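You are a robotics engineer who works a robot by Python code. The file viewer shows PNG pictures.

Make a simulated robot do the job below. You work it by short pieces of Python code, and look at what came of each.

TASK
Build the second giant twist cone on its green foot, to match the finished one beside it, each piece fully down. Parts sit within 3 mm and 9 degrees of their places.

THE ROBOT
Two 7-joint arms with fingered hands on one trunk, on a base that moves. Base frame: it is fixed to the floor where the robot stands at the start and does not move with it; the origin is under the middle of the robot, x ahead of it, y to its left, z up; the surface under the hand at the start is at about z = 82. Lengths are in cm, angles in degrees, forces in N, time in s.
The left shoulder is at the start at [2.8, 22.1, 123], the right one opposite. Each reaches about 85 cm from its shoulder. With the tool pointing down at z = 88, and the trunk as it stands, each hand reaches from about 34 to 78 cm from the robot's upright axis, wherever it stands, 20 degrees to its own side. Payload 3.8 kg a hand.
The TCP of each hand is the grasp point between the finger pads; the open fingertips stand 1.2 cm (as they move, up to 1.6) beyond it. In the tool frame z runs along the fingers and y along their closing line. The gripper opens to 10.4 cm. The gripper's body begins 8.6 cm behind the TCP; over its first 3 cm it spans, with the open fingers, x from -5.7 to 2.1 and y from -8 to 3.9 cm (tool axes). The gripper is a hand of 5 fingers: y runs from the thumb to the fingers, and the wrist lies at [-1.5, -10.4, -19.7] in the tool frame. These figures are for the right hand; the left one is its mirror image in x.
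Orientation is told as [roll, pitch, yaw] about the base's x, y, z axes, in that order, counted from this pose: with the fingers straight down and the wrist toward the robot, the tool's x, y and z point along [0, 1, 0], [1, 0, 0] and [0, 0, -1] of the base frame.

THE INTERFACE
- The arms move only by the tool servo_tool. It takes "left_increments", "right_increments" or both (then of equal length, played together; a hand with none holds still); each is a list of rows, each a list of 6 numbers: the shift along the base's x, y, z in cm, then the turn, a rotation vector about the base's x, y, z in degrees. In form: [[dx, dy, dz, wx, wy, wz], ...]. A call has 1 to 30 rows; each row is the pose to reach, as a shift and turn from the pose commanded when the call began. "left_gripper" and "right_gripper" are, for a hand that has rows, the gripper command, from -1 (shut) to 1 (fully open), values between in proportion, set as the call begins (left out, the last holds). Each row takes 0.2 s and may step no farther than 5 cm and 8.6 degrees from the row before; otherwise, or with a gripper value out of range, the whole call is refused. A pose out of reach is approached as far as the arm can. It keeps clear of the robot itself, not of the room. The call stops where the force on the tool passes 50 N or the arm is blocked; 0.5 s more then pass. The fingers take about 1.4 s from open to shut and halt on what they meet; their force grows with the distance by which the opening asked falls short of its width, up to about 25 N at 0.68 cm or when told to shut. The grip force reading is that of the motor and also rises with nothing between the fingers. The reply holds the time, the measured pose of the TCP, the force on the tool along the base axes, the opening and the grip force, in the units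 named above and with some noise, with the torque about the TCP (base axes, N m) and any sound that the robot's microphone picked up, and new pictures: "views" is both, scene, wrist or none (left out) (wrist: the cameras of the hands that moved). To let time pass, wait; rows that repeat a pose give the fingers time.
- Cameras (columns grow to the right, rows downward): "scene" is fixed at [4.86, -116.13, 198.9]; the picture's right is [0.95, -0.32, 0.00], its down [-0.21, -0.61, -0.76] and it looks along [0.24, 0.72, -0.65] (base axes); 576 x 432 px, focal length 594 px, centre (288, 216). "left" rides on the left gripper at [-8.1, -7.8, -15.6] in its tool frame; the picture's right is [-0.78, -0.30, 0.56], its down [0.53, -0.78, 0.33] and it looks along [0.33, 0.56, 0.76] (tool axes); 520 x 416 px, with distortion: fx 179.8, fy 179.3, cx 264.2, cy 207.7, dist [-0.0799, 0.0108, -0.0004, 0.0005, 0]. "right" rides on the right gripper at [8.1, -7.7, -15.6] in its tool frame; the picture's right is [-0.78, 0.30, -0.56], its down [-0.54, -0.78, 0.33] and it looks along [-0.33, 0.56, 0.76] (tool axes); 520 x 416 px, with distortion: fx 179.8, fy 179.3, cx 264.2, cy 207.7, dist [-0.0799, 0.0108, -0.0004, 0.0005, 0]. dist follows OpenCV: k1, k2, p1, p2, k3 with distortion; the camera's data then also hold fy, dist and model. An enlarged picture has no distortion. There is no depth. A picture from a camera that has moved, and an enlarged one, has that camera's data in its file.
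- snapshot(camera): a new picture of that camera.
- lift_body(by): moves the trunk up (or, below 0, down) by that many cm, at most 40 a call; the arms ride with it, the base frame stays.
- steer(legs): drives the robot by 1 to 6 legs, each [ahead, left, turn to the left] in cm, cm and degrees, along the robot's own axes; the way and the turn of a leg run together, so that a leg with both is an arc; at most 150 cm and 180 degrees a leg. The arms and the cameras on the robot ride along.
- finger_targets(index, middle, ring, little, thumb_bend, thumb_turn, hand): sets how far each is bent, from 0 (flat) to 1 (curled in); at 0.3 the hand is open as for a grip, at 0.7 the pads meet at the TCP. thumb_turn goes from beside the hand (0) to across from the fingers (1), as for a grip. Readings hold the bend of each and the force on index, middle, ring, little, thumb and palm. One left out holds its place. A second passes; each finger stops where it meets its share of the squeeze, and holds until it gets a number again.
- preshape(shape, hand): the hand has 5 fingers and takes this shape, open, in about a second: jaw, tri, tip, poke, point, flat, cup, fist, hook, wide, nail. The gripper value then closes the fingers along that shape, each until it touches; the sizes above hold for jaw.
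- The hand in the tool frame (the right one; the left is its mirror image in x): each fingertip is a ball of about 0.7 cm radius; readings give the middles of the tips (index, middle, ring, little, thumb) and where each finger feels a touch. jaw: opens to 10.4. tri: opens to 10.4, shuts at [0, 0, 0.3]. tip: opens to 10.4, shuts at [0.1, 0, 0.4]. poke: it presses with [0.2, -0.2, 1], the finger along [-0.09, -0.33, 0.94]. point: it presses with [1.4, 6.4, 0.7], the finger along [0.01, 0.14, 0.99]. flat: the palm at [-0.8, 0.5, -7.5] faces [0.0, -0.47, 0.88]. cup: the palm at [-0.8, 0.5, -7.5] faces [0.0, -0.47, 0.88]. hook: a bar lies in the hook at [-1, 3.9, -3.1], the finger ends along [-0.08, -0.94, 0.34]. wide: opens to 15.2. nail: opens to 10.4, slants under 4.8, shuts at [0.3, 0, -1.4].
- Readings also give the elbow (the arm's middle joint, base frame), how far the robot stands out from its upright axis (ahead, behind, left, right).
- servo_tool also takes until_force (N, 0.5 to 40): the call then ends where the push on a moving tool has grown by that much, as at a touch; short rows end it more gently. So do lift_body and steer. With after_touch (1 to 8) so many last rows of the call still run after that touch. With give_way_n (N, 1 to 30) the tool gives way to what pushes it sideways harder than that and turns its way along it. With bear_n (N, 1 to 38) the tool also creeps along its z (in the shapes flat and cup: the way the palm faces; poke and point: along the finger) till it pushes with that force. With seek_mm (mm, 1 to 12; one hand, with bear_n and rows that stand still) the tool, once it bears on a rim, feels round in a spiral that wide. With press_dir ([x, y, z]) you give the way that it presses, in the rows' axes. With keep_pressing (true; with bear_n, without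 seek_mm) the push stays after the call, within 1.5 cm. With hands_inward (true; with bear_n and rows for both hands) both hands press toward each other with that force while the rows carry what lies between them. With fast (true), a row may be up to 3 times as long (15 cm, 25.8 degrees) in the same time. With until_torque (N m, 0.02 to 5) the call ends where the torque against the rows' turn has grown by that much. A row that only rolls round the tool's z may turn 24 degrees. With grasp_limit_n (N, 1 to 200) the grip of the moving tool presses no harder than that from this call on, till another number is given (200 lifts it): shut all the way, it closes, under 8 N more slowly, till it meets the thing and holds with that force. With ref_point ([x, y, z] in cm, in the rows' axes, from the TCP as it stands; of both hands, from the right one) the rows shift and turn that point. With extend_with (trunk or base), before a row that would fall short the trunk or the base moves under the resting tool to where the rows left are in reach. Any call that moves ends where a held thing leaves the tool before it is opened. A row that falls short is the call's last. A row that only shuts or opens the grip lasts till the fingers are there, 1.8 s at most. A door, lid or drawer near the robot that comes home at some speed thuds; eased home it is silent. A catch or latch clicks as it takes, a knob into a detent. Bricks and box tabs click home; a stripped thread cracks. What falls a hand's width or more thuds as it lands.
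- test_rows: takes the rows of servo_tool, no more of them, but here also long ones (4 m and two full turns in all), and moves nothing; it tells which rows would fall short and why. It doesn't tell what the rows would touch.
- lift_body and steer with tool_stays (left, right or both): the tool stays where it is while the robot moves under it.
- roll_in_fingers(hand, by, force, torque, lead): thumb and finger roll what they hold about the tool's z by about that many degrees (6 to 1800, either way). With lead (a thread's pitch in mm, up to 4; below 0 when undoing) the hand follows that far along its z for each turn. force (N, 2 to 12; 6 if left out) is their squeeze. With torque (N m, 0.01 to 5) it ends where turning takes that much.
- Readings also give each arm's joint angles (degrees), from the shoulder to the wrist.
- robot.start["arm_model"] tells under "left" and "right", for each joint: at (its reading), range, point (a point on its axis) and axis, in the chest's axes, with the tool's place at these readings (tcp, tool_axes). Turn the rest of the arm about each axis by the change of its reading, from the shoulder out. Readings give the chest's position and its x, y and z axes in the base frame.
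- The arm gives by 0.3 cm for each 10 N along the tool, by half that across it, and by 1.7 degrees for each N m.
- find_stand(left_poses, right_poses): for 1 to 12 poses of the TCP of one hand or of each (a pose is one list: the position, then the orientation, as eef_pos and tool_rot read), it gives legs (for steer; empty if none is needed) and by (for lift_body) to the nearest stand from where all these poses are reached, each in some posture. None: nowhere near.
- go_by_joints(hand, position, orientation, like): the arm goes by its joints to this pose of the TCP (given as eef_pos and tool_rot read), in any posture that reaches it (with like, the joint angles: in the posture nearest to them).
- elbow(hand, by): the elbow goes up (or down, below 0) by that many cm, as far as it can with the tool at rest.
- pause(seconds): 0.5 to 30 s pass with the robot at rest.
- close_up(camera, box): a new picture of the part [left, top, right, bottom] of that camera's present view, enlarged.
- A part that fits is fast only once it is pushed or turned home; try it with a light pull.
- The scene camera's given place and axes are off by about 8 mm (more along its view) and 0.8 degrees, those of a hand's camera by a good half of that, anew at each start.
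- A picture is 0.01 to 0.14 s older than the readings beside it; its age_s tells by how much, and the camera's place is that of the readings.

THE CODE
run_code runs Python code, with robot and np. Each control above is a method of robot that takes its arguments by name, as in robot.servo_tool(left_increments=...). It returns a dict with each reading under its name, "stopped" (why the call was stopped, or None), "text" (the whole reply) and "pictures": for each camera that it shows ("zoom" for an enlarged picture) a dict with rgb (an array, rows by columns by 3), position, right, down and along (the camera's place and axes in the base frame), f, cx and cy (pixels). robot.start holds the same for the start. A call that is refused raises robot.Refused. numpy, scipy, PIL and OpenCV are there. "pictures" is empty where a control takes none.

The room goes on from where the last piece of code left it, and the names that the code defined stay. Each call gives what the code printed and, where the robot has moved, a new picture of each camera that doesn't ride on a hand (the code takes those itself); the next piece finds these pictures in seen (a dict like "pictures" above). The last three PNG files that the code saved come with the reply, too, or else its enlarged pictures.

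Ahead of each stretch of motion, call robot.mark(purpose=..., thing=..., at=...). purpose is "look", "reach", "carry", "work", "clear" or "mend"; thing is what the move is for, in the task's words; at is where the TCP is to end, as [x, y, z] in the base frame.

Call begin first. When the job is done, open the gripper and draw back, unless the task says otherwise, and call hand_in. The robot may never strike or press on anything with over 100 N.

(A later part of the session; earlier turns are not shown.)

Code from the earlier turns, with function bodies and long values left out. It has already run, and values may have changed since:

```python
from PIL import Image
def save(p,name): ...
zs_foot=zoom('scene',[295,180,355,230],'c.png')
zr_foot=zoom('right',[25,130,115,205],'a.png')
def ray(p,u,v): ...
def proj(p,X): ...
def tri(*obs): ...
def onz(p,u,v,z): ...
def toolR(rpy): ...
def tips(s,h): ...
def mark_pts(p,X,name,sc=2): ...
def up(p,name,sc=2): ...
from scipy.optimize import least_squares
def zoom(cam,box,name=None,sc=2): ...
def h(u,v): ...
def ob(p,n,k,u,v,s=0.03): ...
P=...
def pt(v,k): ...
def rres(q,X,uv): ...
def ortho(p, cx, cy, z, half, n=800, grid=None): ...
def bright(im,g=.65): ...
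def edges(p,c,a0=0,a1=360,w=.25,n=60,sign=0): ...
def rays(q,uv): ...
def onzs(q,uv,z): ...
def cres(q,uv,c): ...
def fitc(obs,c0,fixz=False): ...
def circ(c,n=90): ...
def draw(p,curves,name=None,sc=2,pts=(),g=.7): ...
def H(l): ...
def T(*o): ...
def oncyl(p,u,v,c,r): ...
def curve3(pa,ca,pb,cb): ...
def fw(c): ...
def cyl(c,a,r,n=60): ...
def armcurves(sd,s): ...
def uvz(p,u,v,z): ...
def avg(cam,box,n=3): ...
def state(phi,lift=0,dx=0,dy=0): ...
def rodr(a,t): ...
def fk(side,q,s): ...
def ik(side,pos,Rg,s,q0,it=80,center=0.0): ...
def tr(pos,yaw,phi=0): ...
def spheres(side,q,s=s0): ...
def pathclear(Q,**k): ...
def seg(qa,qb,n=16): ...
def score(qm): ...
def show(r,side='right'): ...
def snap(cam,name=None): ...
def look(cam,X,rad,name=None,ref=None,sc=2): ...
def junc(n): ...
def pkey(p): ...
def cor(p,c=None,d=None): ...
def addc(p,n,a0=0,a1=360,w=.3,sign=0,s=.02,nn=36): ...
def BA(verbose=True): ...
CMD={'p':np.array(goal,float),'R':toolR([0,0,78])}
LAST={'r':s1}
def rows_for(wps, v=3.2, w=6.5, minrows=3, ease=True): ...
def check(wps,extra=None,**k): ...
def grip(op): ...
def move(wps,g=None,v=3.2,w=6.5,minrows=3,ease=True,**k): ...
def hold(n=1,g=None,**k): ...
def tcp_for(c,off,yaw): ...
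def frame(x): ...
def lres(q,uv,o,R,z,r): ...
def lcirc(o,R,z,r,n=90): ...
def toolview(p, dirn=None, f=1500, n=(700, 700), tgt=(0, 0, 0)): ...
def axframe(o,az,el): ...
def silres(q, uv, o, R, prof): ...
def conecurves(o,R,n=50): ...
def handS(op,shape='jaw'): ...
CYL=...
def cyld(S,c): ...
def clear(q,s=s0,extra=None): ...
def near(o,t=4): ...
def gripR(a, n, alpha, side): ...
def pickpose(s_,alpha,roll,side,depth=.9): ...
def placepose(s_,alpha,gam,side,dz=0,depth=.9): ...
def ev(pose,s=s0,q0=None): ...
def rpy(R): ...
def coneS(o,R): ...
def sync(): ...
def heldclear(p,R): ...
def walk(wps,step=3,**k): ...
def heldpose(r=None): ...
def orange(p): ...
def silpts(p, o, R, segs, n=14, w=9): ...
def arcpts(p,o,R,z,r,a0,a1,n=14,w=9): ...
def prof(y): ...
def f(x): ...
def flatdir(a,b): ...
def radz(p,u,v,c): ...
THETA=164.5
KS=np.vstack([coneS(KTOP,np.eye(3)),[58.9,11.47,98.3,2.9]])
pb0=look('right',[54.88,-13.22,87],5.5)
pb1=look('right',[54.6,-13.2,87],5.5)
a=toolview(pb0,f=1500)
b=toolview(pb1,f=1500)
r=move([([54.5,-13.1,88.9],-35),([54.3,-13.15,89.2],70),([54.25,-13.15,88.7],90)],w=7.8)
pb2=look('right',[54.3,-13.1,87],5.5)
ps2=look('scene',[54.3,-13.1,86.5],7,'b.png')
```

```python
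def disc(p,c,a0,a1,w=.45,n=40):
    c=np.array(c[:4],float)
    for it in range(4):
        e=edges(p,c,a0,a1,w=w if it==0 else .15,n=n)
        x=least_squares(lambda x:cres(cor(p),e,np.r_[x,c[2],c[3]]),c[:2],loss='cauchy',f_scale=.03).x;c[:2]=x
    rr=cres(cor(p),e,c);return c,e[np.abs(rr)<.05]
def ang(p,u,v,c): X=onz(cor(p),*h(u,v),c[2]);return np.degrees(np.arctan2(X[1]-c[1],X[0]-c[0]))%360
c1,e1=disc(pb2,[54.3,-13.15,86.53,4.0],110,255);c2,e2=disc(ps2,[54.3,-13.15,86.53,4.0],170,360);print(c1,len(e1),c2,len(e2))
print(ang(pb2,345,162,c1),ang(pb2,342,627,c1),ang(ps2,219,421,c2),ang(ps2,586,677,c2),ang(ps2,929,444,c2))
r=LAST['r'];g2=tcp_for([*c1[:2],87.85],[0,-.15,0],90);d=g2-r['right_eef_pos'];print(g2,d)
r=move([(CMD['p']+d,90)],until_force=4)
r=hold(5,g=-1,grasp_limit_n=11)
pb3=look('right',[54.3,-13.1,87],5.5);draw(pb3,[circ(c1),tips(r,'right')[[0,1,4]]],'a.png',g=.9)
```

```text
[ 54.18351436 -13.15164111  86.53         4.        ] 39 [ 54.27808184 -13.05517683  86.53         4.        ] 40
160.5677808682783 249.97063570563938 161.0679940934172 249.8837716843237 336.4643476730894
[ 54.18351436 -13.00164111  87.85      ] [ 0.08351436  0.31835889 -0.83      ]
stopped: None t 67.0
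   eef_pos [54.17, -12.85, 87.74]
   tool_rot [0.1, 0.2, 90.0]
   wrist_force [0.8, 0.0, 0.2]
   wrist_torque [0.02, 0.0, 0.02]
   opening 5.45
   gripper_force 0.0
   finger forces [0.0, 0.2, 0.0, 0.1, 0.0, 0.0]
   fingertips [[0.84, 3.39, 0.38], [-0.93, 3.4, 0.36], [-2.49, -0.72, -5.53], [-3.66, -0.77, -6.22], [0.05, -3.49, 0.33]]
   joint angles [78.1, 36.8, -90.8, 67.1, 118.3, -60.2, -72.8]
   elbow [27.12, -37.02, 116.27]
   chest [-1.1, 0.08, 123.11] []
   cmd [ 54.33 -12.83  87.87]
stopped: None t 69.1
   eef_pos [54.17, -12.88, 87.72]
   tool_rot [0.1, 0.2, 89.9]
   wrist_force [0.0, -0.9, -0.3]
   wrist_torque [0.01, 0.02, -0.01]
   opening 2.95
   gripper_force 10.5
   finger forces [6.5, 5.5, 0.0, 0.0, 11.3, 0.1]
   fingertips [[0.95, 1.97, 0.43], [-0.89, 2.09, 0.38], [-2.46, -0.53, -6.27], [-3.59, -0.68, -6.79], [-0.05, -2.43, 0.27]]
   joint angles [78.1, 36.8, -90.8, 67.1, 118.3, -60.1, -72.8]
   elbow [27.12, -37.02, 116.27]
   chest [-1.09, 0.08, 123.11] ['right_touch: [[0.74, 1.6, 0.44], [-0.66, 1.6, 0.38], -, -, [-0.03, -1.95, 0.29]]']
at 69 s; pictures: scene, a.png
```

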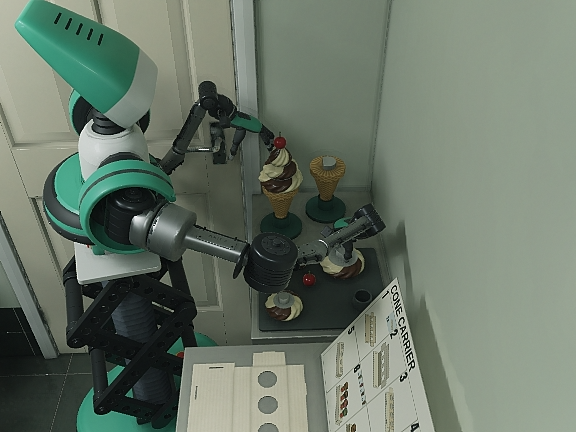

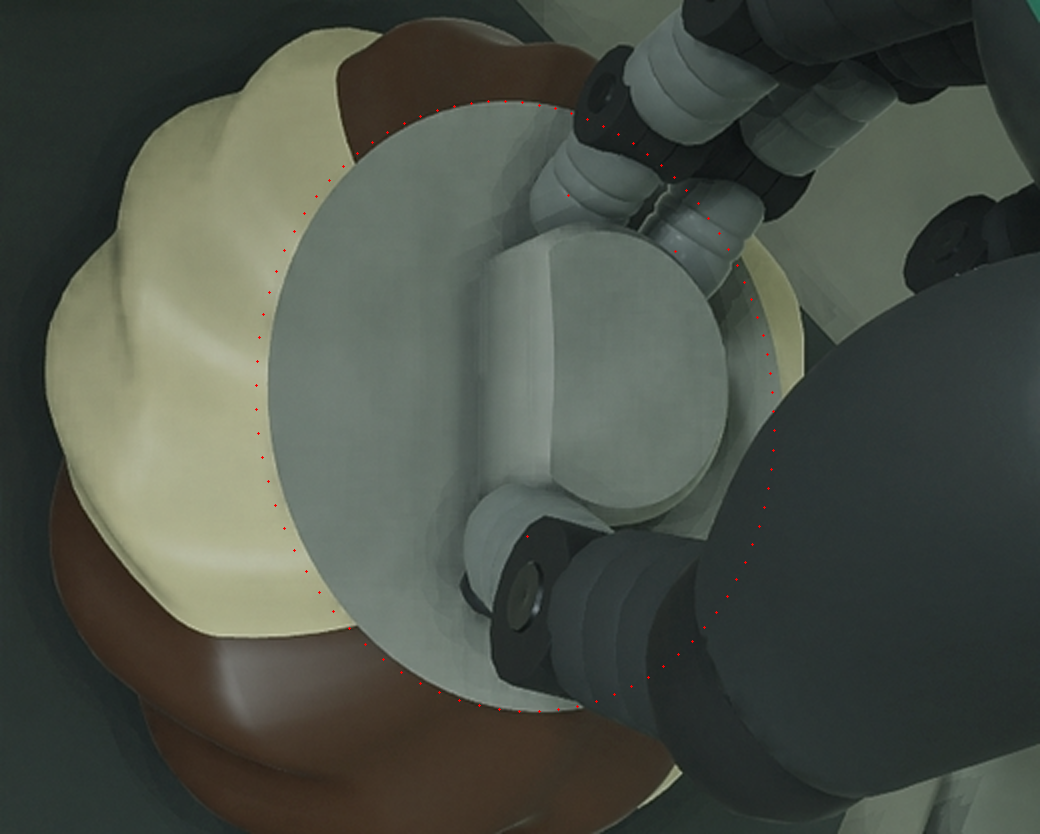

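```python
r=LAST['r'];c3,e3=disc(pb3,c1,110,255);a3=[ang(pb3,355,161,c3),ang(pb3,357,625,c3)];print(c3,a3)
flatB=(np.mean([a3[0],a3[1]-90])-137.8+180)%360;print('flat',flatB)
Rg=toolR(r['right_tool_rot']);oB=Rg.T@(c3[:3]-r['right_eef_pos']);print('in hand',oB)
yawB=r['right_tool_rot'][2]-(flatB-THETA);tB=tcp_for([58.9,11.47,98.92+3.95],oB,yawB);print(yawB,tB)
w=[([54.5,-12.6,92],88),([56.8,-8,102.5],76),([58.9,1,107],60),(tB+[0,0,2.0],yawB)]
HS,HN=handS(3.5,'tri');t=check(w,v=2.2,extra=KS)
robot.mark(purpose='carry',thing='large swirl tier',at=[float(x) for x in tB.round(1)])
if t.startswith('every'):
    r=move(w,v=2.2)
    r6=snap('right');pb4=look('right',[58.9,11.5,103],7.5,'a.png',ref=r6);ps4=look('scene',[58.9,11.5,101],9,'b.png');pl4=look('left',[58.9,11.5,102],8,'c.png')
```

```text
[ 54.30119522 -13.07649767  86.53         4.        ] [np.float64(160.71080855130725), np.float64(250.35261138637935)]
flat 202.7317099688433
in hand [-0.13361589 -0.19211332  1.19044646]
51.668290031156715 [ 58.91433848  11.70357043 104.06044646]
22 rows; every row is in reach 
  [ 103.    6. -100.   61.  100.  -50.    3.] {'front': (4.7, 'j6'), 'leftwall': (3.5, 'pip'), 'table': (5.5, 'tip'), 'model': (5.9, 'cam'), 'poster': (11.2, 'fore'), 'larm': (11.8, 'cam'), 'extra': (4.0, 'tip'), 'B': (-0.4, 'tip'), 'A': (15.9, 'tip'), 'C': (7.5, 'tip'), 'cherry': (8.1, 'tip'), 'stand': (8.9, 'tip'), 'foot': (15.5, 'pip'), 'mfoot': (14.5, 'pip')}
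stopped: None t 74.0
   eef_pos [58.58, 11.73, 105.9]
   tool_rot [-0.1, 0.7, 51.8]
   wrist_force [0.2, 0.0, -1.5]
   wrist_torque [0.01, -0.01, -0.03]
   opening 2.73
   gripper_force 11.2
   finger forces [5.5, 5.3, 0.0, 0.1, 10.7, 0.0]
   fingertips [[0.95, 1.97, 0.43], [-0.89, 2.09, 0.38], [-2.48, -0.5, -6.49], [-3.7, -0.49, -7.04], [-0.05, -2.43, 0.27]]
   joint angles [103.4, 5.6, -100.9, 60.9, 101.6, -49.7, 2.8]
   elbow [31.91, -22.17, 127.54]
   chest [-0.99, -0.0, 123.15] ['right_touch: [[0.7, 1.53, 0.33], [-0.72, 1.62, 0.46], -, -, [0.0, -2.01, 0.3]]']
   cmd [ 58.91  11.7  106.06]
at 74 s; pictures: scene, a.png, b.png, c.png
```

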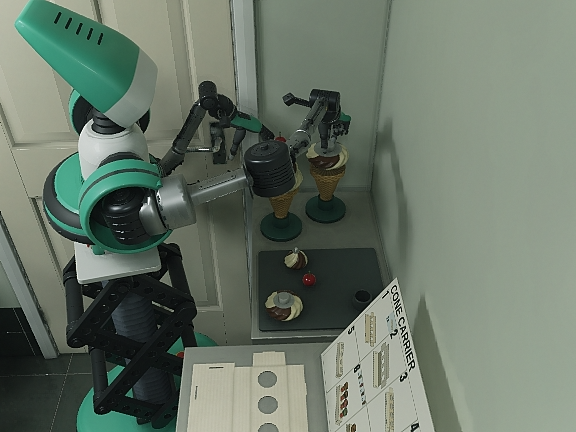

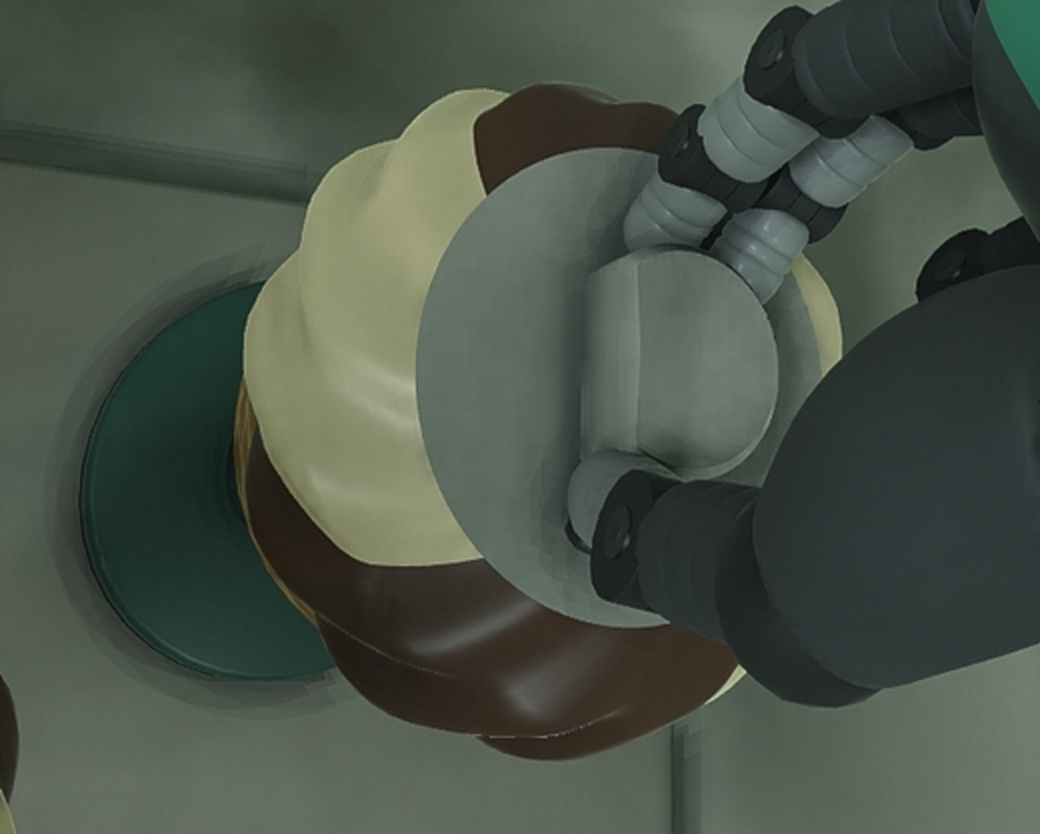

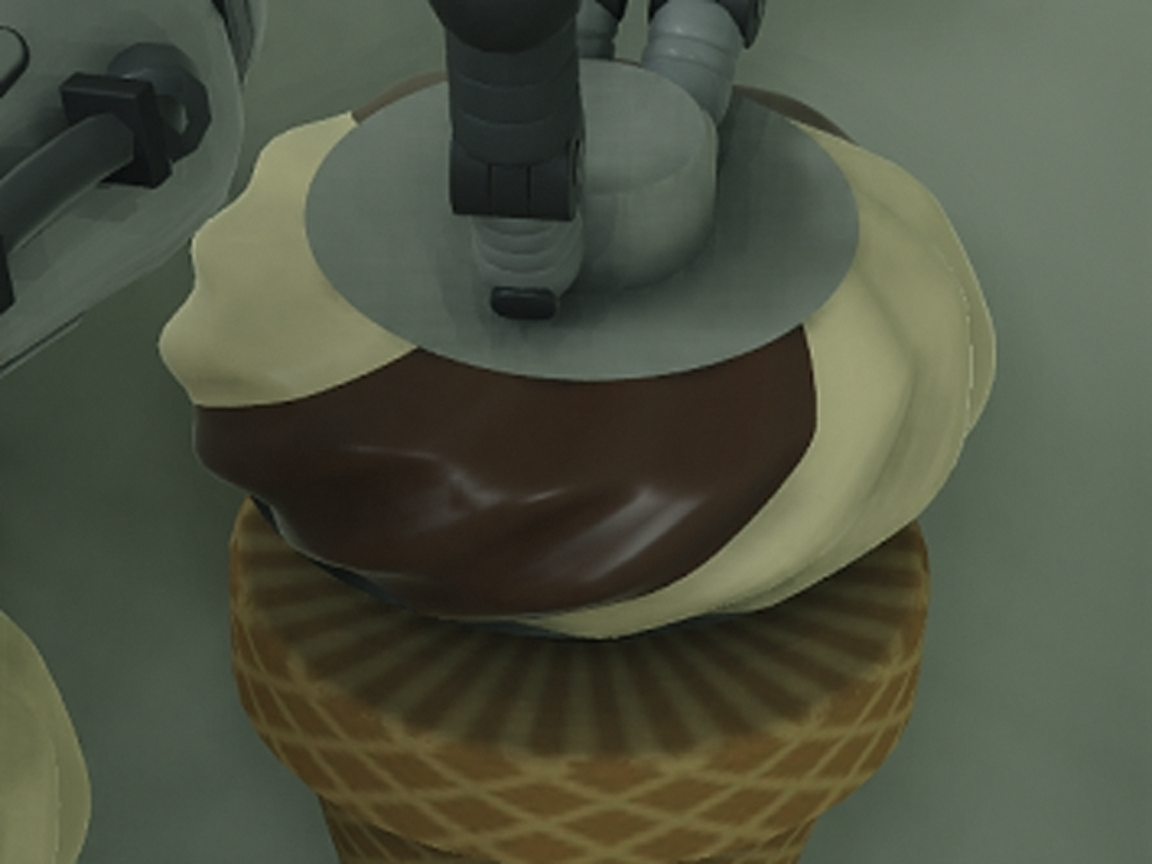

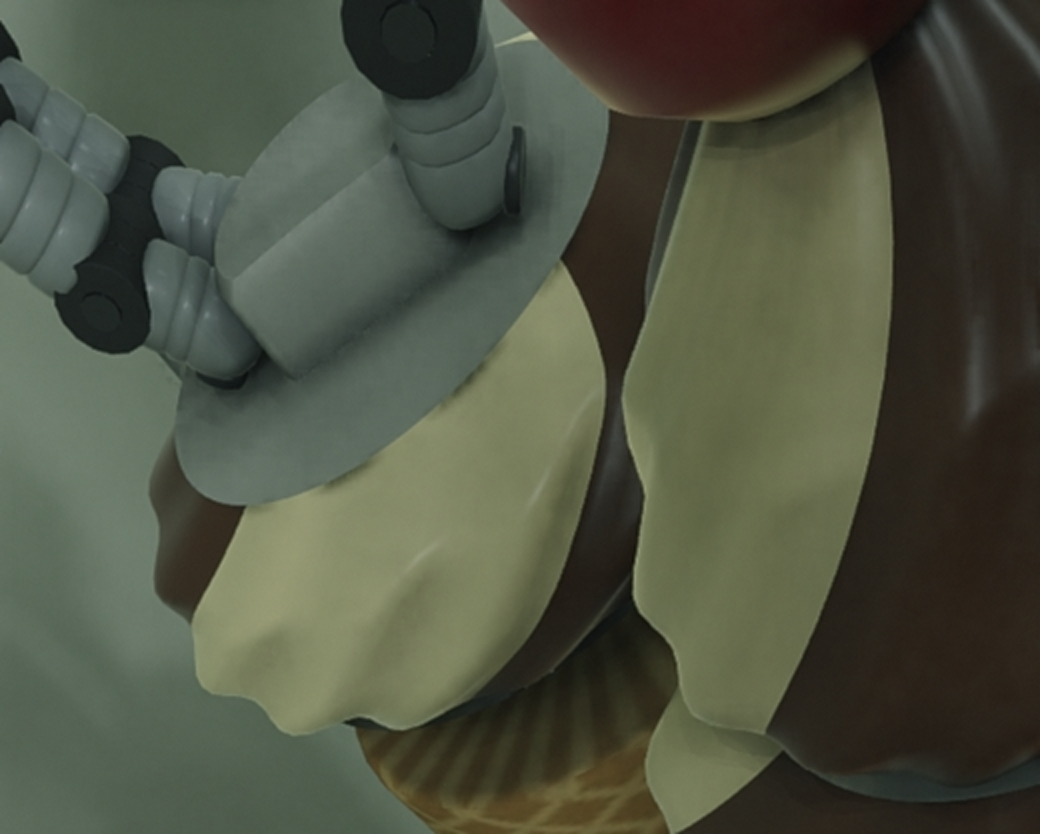

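```python
def fit3(views,c0,r,juncs=(),tiltsd=1.5):
    E=[]
    for p,a0,a1,s in views:
        c,e=disc(p,np.r_[c0[:3],r],a0,a1);E.append((p,e,s));print('  view',p['cam'],c[:2].round(2),len(e))
    def f(x):
        o,R=frame(np.r_[x,0]);return np.concatenate([lres(cor(p),e,o,R,0,r)/(s*np.sqrt(len(e)/4)) for p,e,s in E]+[x[3:5]/tiltsd,[(x[2]-c0[2])/.2]])
    s=least_squares(f,np.r_[c0[:3],0,0]);o,R=frame(np.r_[s.x,0]);print('  fit',s.x.round(2),'rms',np.sqrt(np.mean(s.fun**2)).round(2))
    A=[]
    for p,u,v in juncs:
        q=cor(p);d=rays(q,np.array([h(u,v)]))[0]@R;c=(q['position']-o)@R;X=c-d*c[2]/d[2];A.append(round(np.degrees(np.arctan2(X[1],X[0]))%360,1))
    print('  junctions',A);return o,R,A
r=LAST['r'];Rg=toolR(r['right_tool_rot']);c0=np.array(r['right_eef_pos'])+Rg@oB;print(c0)
oo,RR,A=fit3([(pb4,90,235,.04),(ps4,150,380,.03)],c0,4.0,[(pb4,487,193),(pb4,483,559),(ps4,417,348),(ps4,803,324),(pl4,244,506),(pl4,560,259)])
print('left',disc(pl4,np.r_[oo,4],100,240)[0])
fb2,e=disc(pb4,[58.9,11.47,82.0,6.2],150,235,w=.3);print('foot',fb2)
fbr,e=fitc([(zs_foot,H([(234,520),(300,655),(450,728),(610,750),(800,712),(920,600)])),(zr_foot,H([(956,470),(900,590),(750,671),(560,695),(350,657),(220,598)]))],[58.7,11.5,82,6.2]);print(fbr)
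draw(pb4,[lcirc(oo,RR,0,4),circ(fbr),circ([58.9,11.47,96.85,5.15])],'a.png');draw(ps4,[lcirc(oo,RR,0,4),circ([58.9,11.47,96.85,5.15]),circ([58.9,11.47,98.68,5.17])],'b.png')
```

```text
[ 58.55884781  11.48369674 104.71222443]
  view right [58.62 11.51] 38
  view scene [58.66 11.41] 38
  fit [ 58.69  11.51 104.65   0.03  -0.48] rms 0.2
  junctions [np.float64(122.2), np.float64(210.8), np.float64(213.7), np.float64(300.2), np.float64(125.2), np.float64(209.1)]
left [ 58.53505593  11.57107745 104.64559116   4.        ]
foot [58.72869163 11.37746606 82.          6.2       ]
[58.92199481 11.46750164 81.90348485  6.22282086]
at 74 s; pictures: a.png, b.png
```

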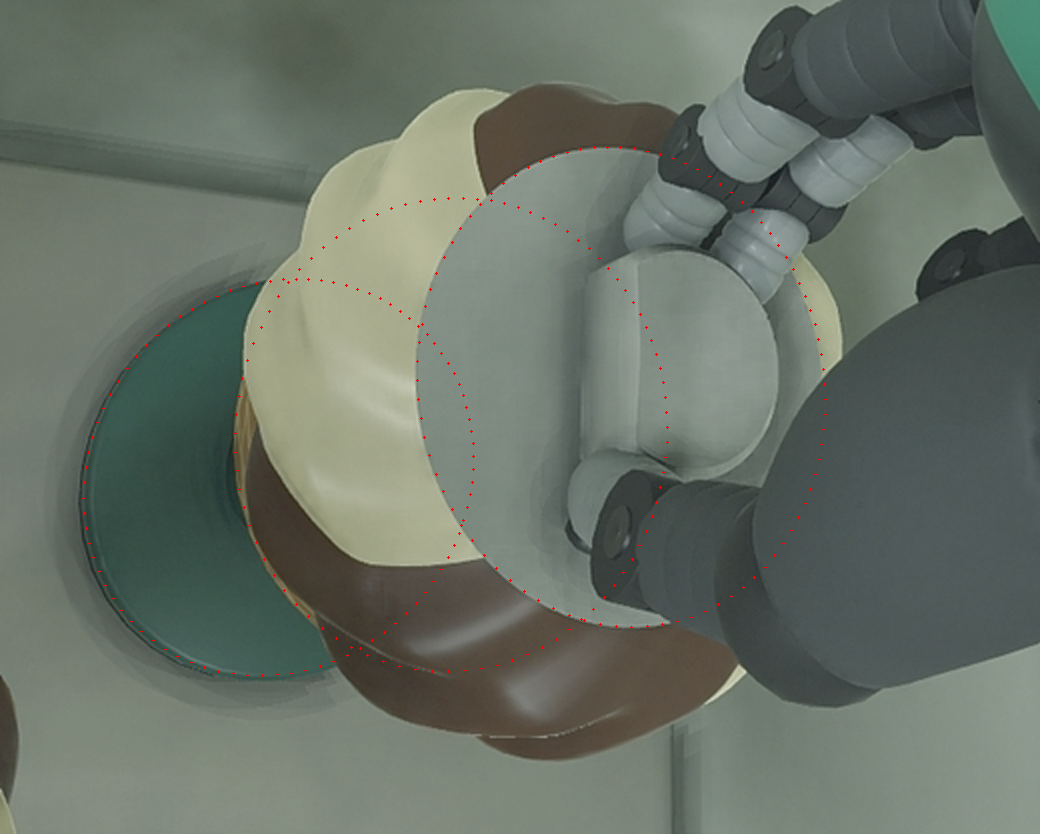

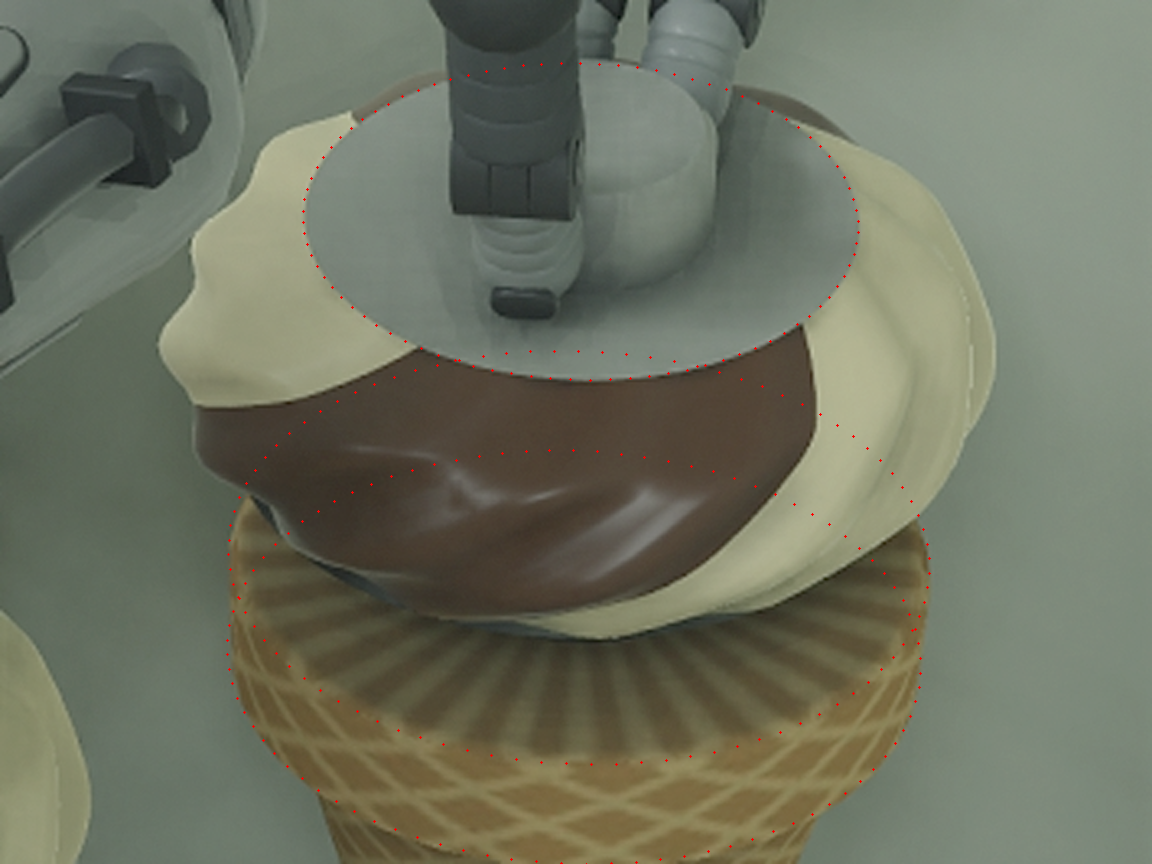

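```python
r=LAST['r'];Rg=toolR(r['right_tool_rot']);oB=Rg.T@(oo-r['right_eef_pos']);RB=Rg.T@RR
def partpos(off,r=None):
    r=r or LAST['r'];return np.array(r['right_eef_pos'])+toolR(r['right_tool_rot'])@off
botB=oB-3.95*RB[:,2]
yw=yawB+.5
r=move([(CMD['p']+[.18,-.04,-.25],yw)],minrows=1);b=partpos(botB);print('bottom',b.round(2))
d=np.array([58.9,11.47])-b[:2];d=np.where(np.abs(d)>.05,d,0)
r=move([(CMD['p']+[d[0],d[1],-.2],yw),(CMD['p']+[d[0],d[1],98.75-b[2]],yw)],v=.35,until_force=3.5);b=partpos(botB);print('bottom',b.round(2))
ps4=look('scene',[58.9,11.5,100.5],9,'b.png')
```

```text
stopped: None t 75.2
   eef_pos [58.93, 11.59, 105.63]
   tool_rot [-0.1, 0.7, 52.2]
   wrist_force [-0.4, 0.3, -1.3]
   wrist_torque [0.0, -0.01, -0.02]
   opening 2.9
   gripper_force 11.1
   finger forces [6.1, 4.4, 0.0, 0.1, 10.9, 0.1]
   fingertips [[0.95, 1.97, 0.43], [-0.89, 2.09, 0.38], [-2.48, -0.5, -6.49], [-3.7, -0.49, -7.04], [0.14, -2.56, 0.28]]
   joint angles [102.8, 5.3, -100.6, 59.8, 101.9, -49.8, 1.3]
   elbow [32.08, -21.97, 127.3]
   chest [-1.0, -0.01, 123.15] ['right_touch: [[0.81, 1.69, 0.43], [-0.82, 1.56, 0.41], -, -, [0.15, -2.02, 0.28]]']
   cmd [ 59.09  11.66 105.81]
bottom [ 59.07  11.38 100.43]
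stopped: None t 77.4
   eef_pos [58.66, 11.64, 103.98]
   tool_rot [-0.1, 0.6, 52.1]
   wrist_force [-0.4, -0.8, -0.1]
   wrist_torque [-0.01, 0.0, 0.0]
   opening 2.79
   gripper_force 11.3
   finger forces [6.8, 5.3, 0.0, 0.0, 11.4, 0.0]
   fingertips [[0.95, 1.97, 0.43], [-0.72, 2.07, 0.46], [-2.48, -0.5, -6.49], [-3.7, -0.49, -7.04], [-0.02, -2.45, 0.24]]
   joint angles [101.4, 5.7, -101.3, 61.1, 100.4, -48.2, 2.5]
   elbow [32.21, -22.24, 126.44]
   chest [-0.99, -0.0, 123.15] ['right_touch: [[0.77, 1.48, 0.4], [-0.73, 1.6, 0.4], -, -, [-0.09, -2.03, 0.35]]']
   cmd [ 58.92  11.76 104.13]
bottom [58.81 11.43 98.78]
at 77 s; pictures: scene, b.png
```

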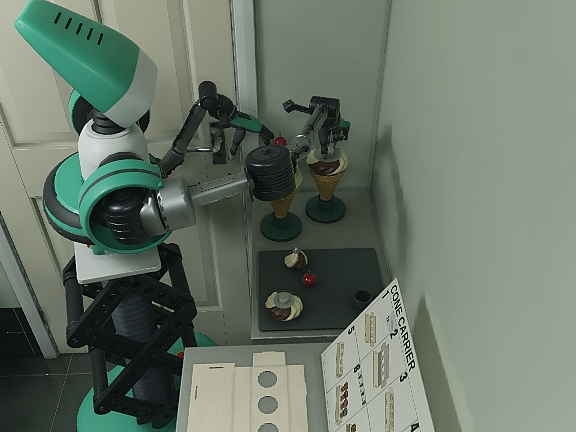

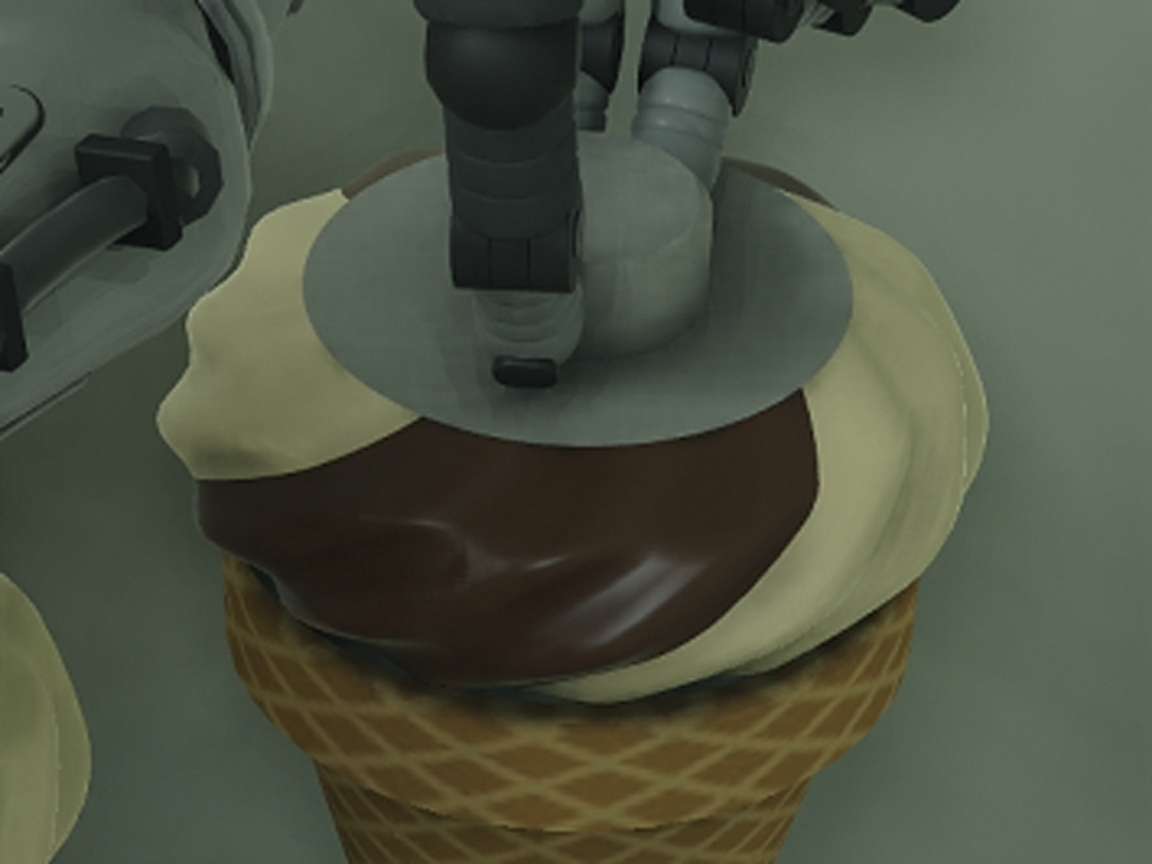

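```python
r=move([(CMD['p']+[0.04,0.02,-.5],yw)],v=.2,until_force=4);print('bottom',partpos(botB).round(2))
robot.mark(purpose='clear',thing='large swirl tier',at=[58.7,10,109])
r=hold(1,g=grip(5.4))
ps4=look('scene',[58.9,11.5,100.5],9);draw(ps4,[circ([58.9,11.47,96.85,5.15]),circ([58.9,11.47,102.7,4])],'b.png')
pb4=look('right',[58.9,11.5,102.5],7)
oo,RR,A=fit3([(pb4,90,235,.04),(ps4,150,380,.03)],np.array([58.9,11.47,102.75]),4.0)
```

```text
stopped: stopped in row 5 (right hand): the force on the tool changed by as much as was asked; the commanded pose now lies on the row's line, as far along as the tool got t 79.2
   eef_pos [58.87, 11.86, 103.81]
   tool_rot [-0.1, 0.6, 52.2]
   wrist_force [-0.3, -0.9, -0.8]
   wrist_torque [0.03, -0.04, -0.01]
   opening 2.8
   gripper_force 11.1
   finger forces [7.1, 5.2, 0.0, 0.0, 11.4, 0.0]
   fingertips [[0.95, 1.97, 0.43], [-0.72, 2.07, 0.46], [-2.48, -0.5, -6.49], [-3.7, -0.49, -7.04], [0.01, -2.54, 0.31]]
   joint angles [101.1, 5.5, -101.1, 60.6, 100.2, -48.2, 2.1]
   elbow [31.93, -22.31, 126.07]
   chest [-1.0, -0.01, 123.14] ['right_touch: [[0.64, 1.48, 0.28], [-0.69, 1.65, 0.31], -, -, [0.02, -2.0, 0.26]]']
   cmd [ 58.87  11.86 103.81]
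bottom [59.02 11.65 98.61]
stopped: None t 80.9
   eef_pos [58.62, 11.79, 103.81]
   tool_rot [-0.1, 0.6, 52.2]
   wrist_force [-0.4, -0.3, 0.9]
   wrist_torque [0.02, -0.01, -0.02]
   opening 5.49
   gripper_force 0.1
   finger forces [0.0, 0.5, 0.0, 0.1, 0.0, 0.0]
   fingertips [[0.83, 3.36, 0.35], [-0.9, 3.52, 0.4], [-2.47, -0.63, -5.75], [-3.6, -0.79, -6.24], [0.04, -3.53, 0.36]]
   joint angles [101.1, 5.5, -101.1, 60.8, 100.1, -48.2, 2.4]
   elbow [31.93, -22.31, 126.07]
   chest [-1.02, -0.01, 123.15] ['right_touch: [-, [-1.34, 3.42, 1.22], -, -, -]']
  view right [58.83 11.44] 39
  view scene [58.78 11.23] 38
  fit [ 58.87  11.46 102.58   0.29   0.19] rms 0.13
  junctions []
at 81 s; pictures: scene, b.png
```

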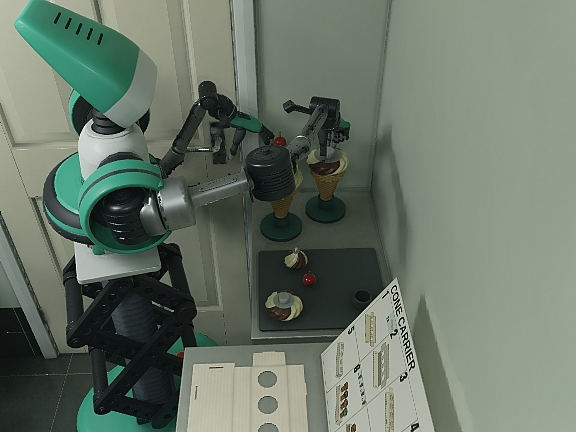

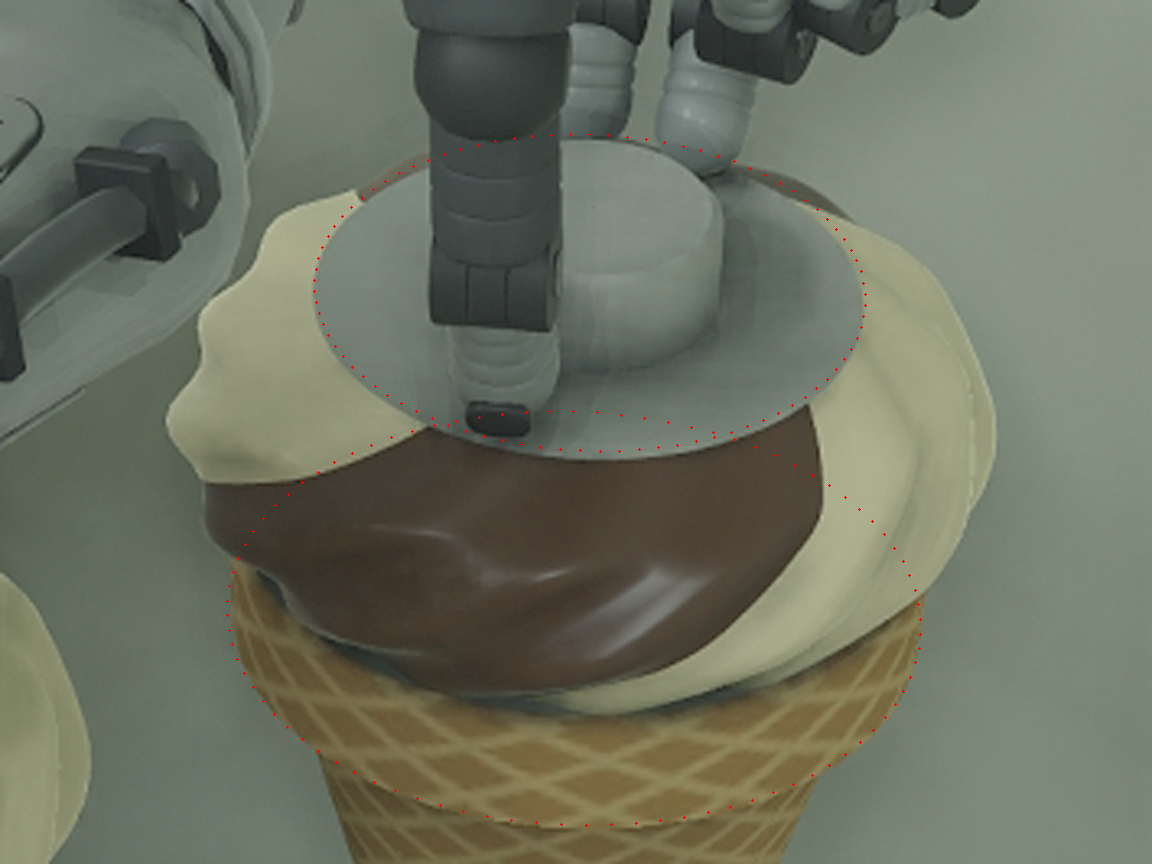

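```python
Bc=oo.copy();print('B junctions',ang(ps4,430,427,Bc),ang(ps4,808,404,Bc))
sync();del CYL['B']
KS=np.vstack([KS,[58.9,11.47,100.3,2.5],[58.9,11.47,102.7,1.9]]+[[np.r_[x,2.1] for x in circ([58.9,11.47,100.6,4],16)]])
HS,HN=handS(5.4,'tri')
gA=tcp_for([*P['A'][:2],87.38],[0,-.12,0],2)
w=[([58.5,11.3,107.8],52),([54,-3,108.5],38),([41,-18,98],14),(gA+[0,0,2.5],2)]
t=check(w,extra=KS);print(robot.test_rows(right_increments=rows_for(w+[(gA,2)])[0])['text'].split('\n')[0])
robot.mark(purpose='reach',thing='middle swirl tier',at=[float(x) for x in gA.round(1)])
if t.startswith('every'):
    r=move(w,g=grip(4.6))
    r7=snap('right','c.png');pa=look('right',[34.5,-22.4,86.5],4.5,ref=r7);draw(pa,[circ(P['A']),tips(r,'right')[[0,1,4]]],'a.png',g=.9)
    psB=look('scene',[51,10,102],15,'b.png')
```

```text
B junctions 214.6381892950566 300.06499590943395
21 rows; every row is in reach 
  [ 105.   82. -134.  144.   24.  -58.   81.] {'front': (8.9, 'mcp'), 'leftwall': (3.0, 'pip'), 'table': (6.5, 'tip'), 'model': (5.6, 'cam'), 'poster': (12.7, 'ring'), 'larm': (11.5, 'cam'), 'extra': (1.6, 'tip'), 'A': (1.6, 'tip'), 'C': (10.4, 'tip'), 'cherry': (5.1, 'tip'), 'stand': (12.9, 'tip'), 'foot': (17.4, 'tip'), 'mfoot': (19.4, 'tip')}
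every row is in reach
stopped: None t 86.1
   eef_pos [34.96, -22.55, 89.83]
   tool_rot [0.2, -0.2, 1.8]
   wrist_force [-0.7, -0.1, -0.1]
   wrist_torque [0.01, 0.03, -0.02]
   opening 4.53
   gripper_force 0.1
   finger forces [0.0, 0.0, 0.0, 0.0, 0.0, 0.1]
   fingertips [[0.87, 3.08, 0.46], [-0.91, 2.97, 0.45], [-2.46, -0.71, -5.59], [-3.6, -0.79, -6.24], [-0.06, -3.16, 0.32]]
   joint angles [99.2, 83.3, -127.4, 143.5, 24.7, -58.5, 79.9]
   elbow [9.04, -50.98, 121.49]
   chest [-1.11, 0.04, 122.94] []
   cmd [ 34.64 -22.43  89.88]
at 86 s; pictures: scene, c.png, a.png, b.png
```

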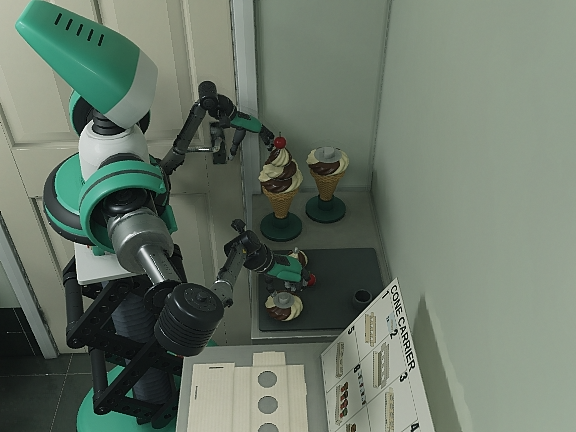

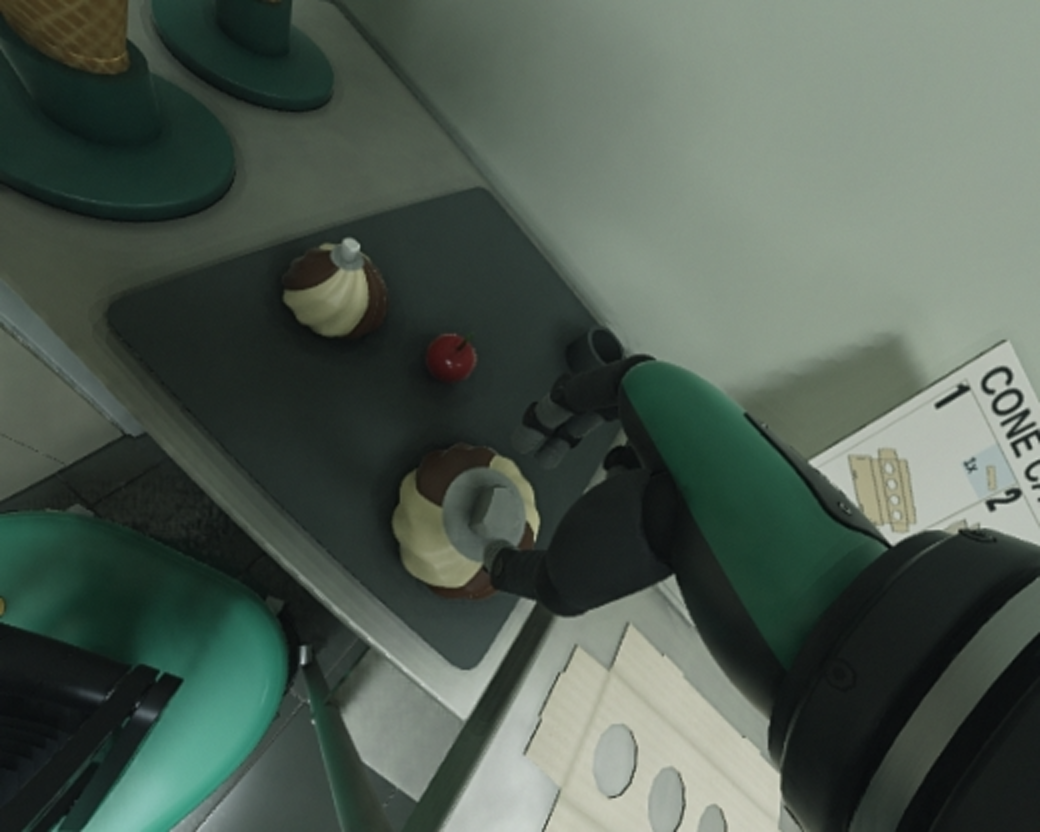

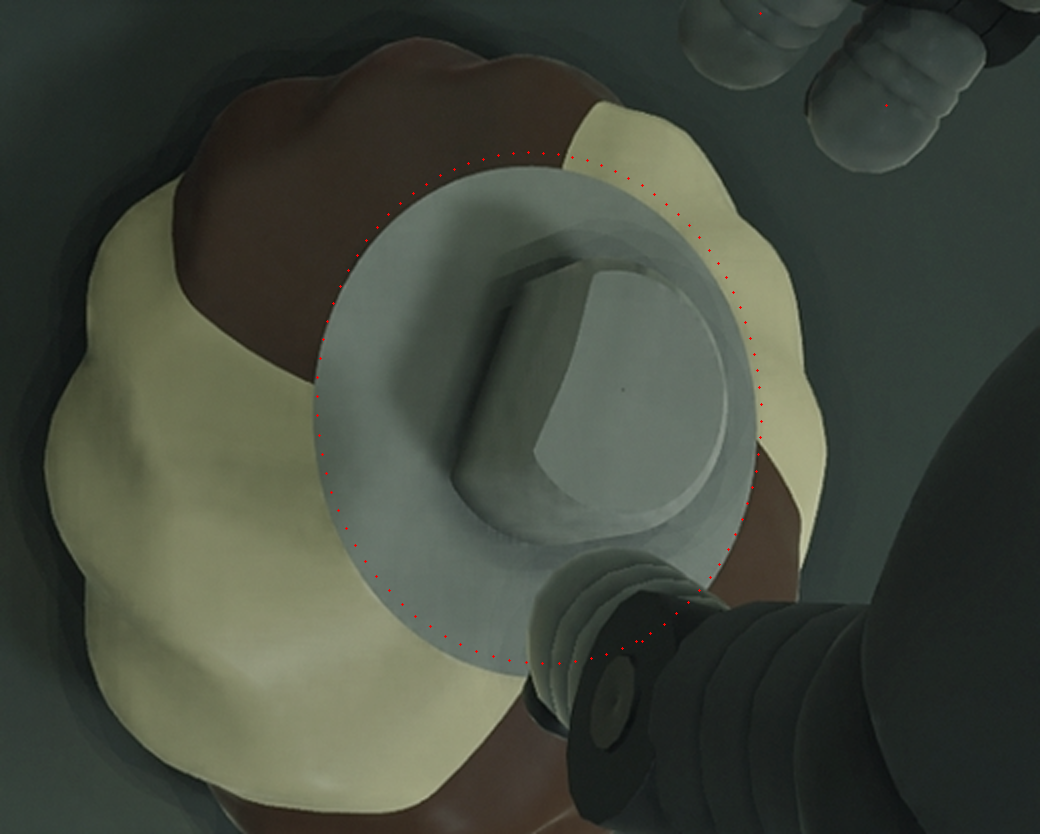

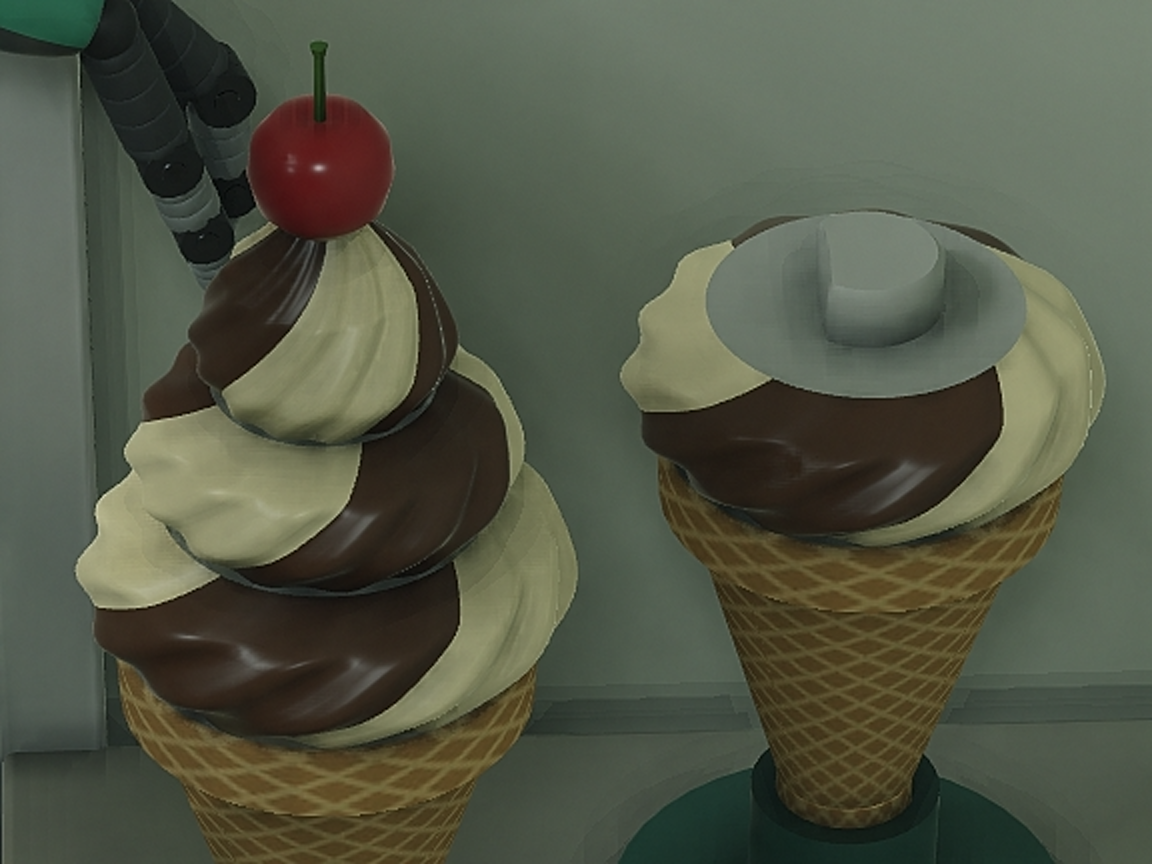

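```python
psB2=look('scene',[58.9,11.47,103.3],4.8,'b.png')
cA,e=disc(pa,P['A'],0,150);print(cA,len(e),ang(pa,563,168,cA),ang(pa,315,384,cA),ang(pa,757,440,cA))
r=LAST['r'];g2=tcp_for([*cA[:2],87.36],[0,-.12,0],2);d=g2-r['right_eef_pos'];print(g2,d)
r=move([(CMD['p']+d*[.6,.6,.5],2),(CMD['p']+d*[.75,.8,1],2)],v=1,until_force=4)
print('off',(g2-r['right_eef_pos']).round(2))
```

```text
[ 34.36195957 -22.46425195  86.13145429   2.70421895] 40 21.982085945709567 111.38238027282932 289.937639100248
[ 34.48188646 -22.46006401  87.36      ] [-0.47811354  0.08993599 -2.47      ]
stopped: None t 87.8
   eef_pos [34.45, -22.54, 87.37]
   tool_rot [0.2, -0.2, 1.8]
   wrist_force [0.0, -0.1, 0.1]
   wrist_torque [0.0, 0.0, 0.01]
   opening 4.53
   gripper_force 0.1
   finger forces [0.0, 0.0, 0.0, 0.0, 0.0, 0.1]
   fingertips [[0.87, 3.08, 0.46], [-0.91, 2.97, 0.45], [-2.46, -0.71, -5.59], [-3.6, -0.79, -6.24], [-0.06, -3.16, 0.32]]
   joint angles [86.6, 81.2, -120.7, 140.6, 18.2, -57.0, 83.4]
   elbow [9.52, -50.76, 120.6]
   chest [-1.2, -0.09, 123.36] []
   cmd [ 34.29 -22.35  87.41]
off [ 0.03  0.08 -0.01]
at 88 s; pictures: scene, b.png
```

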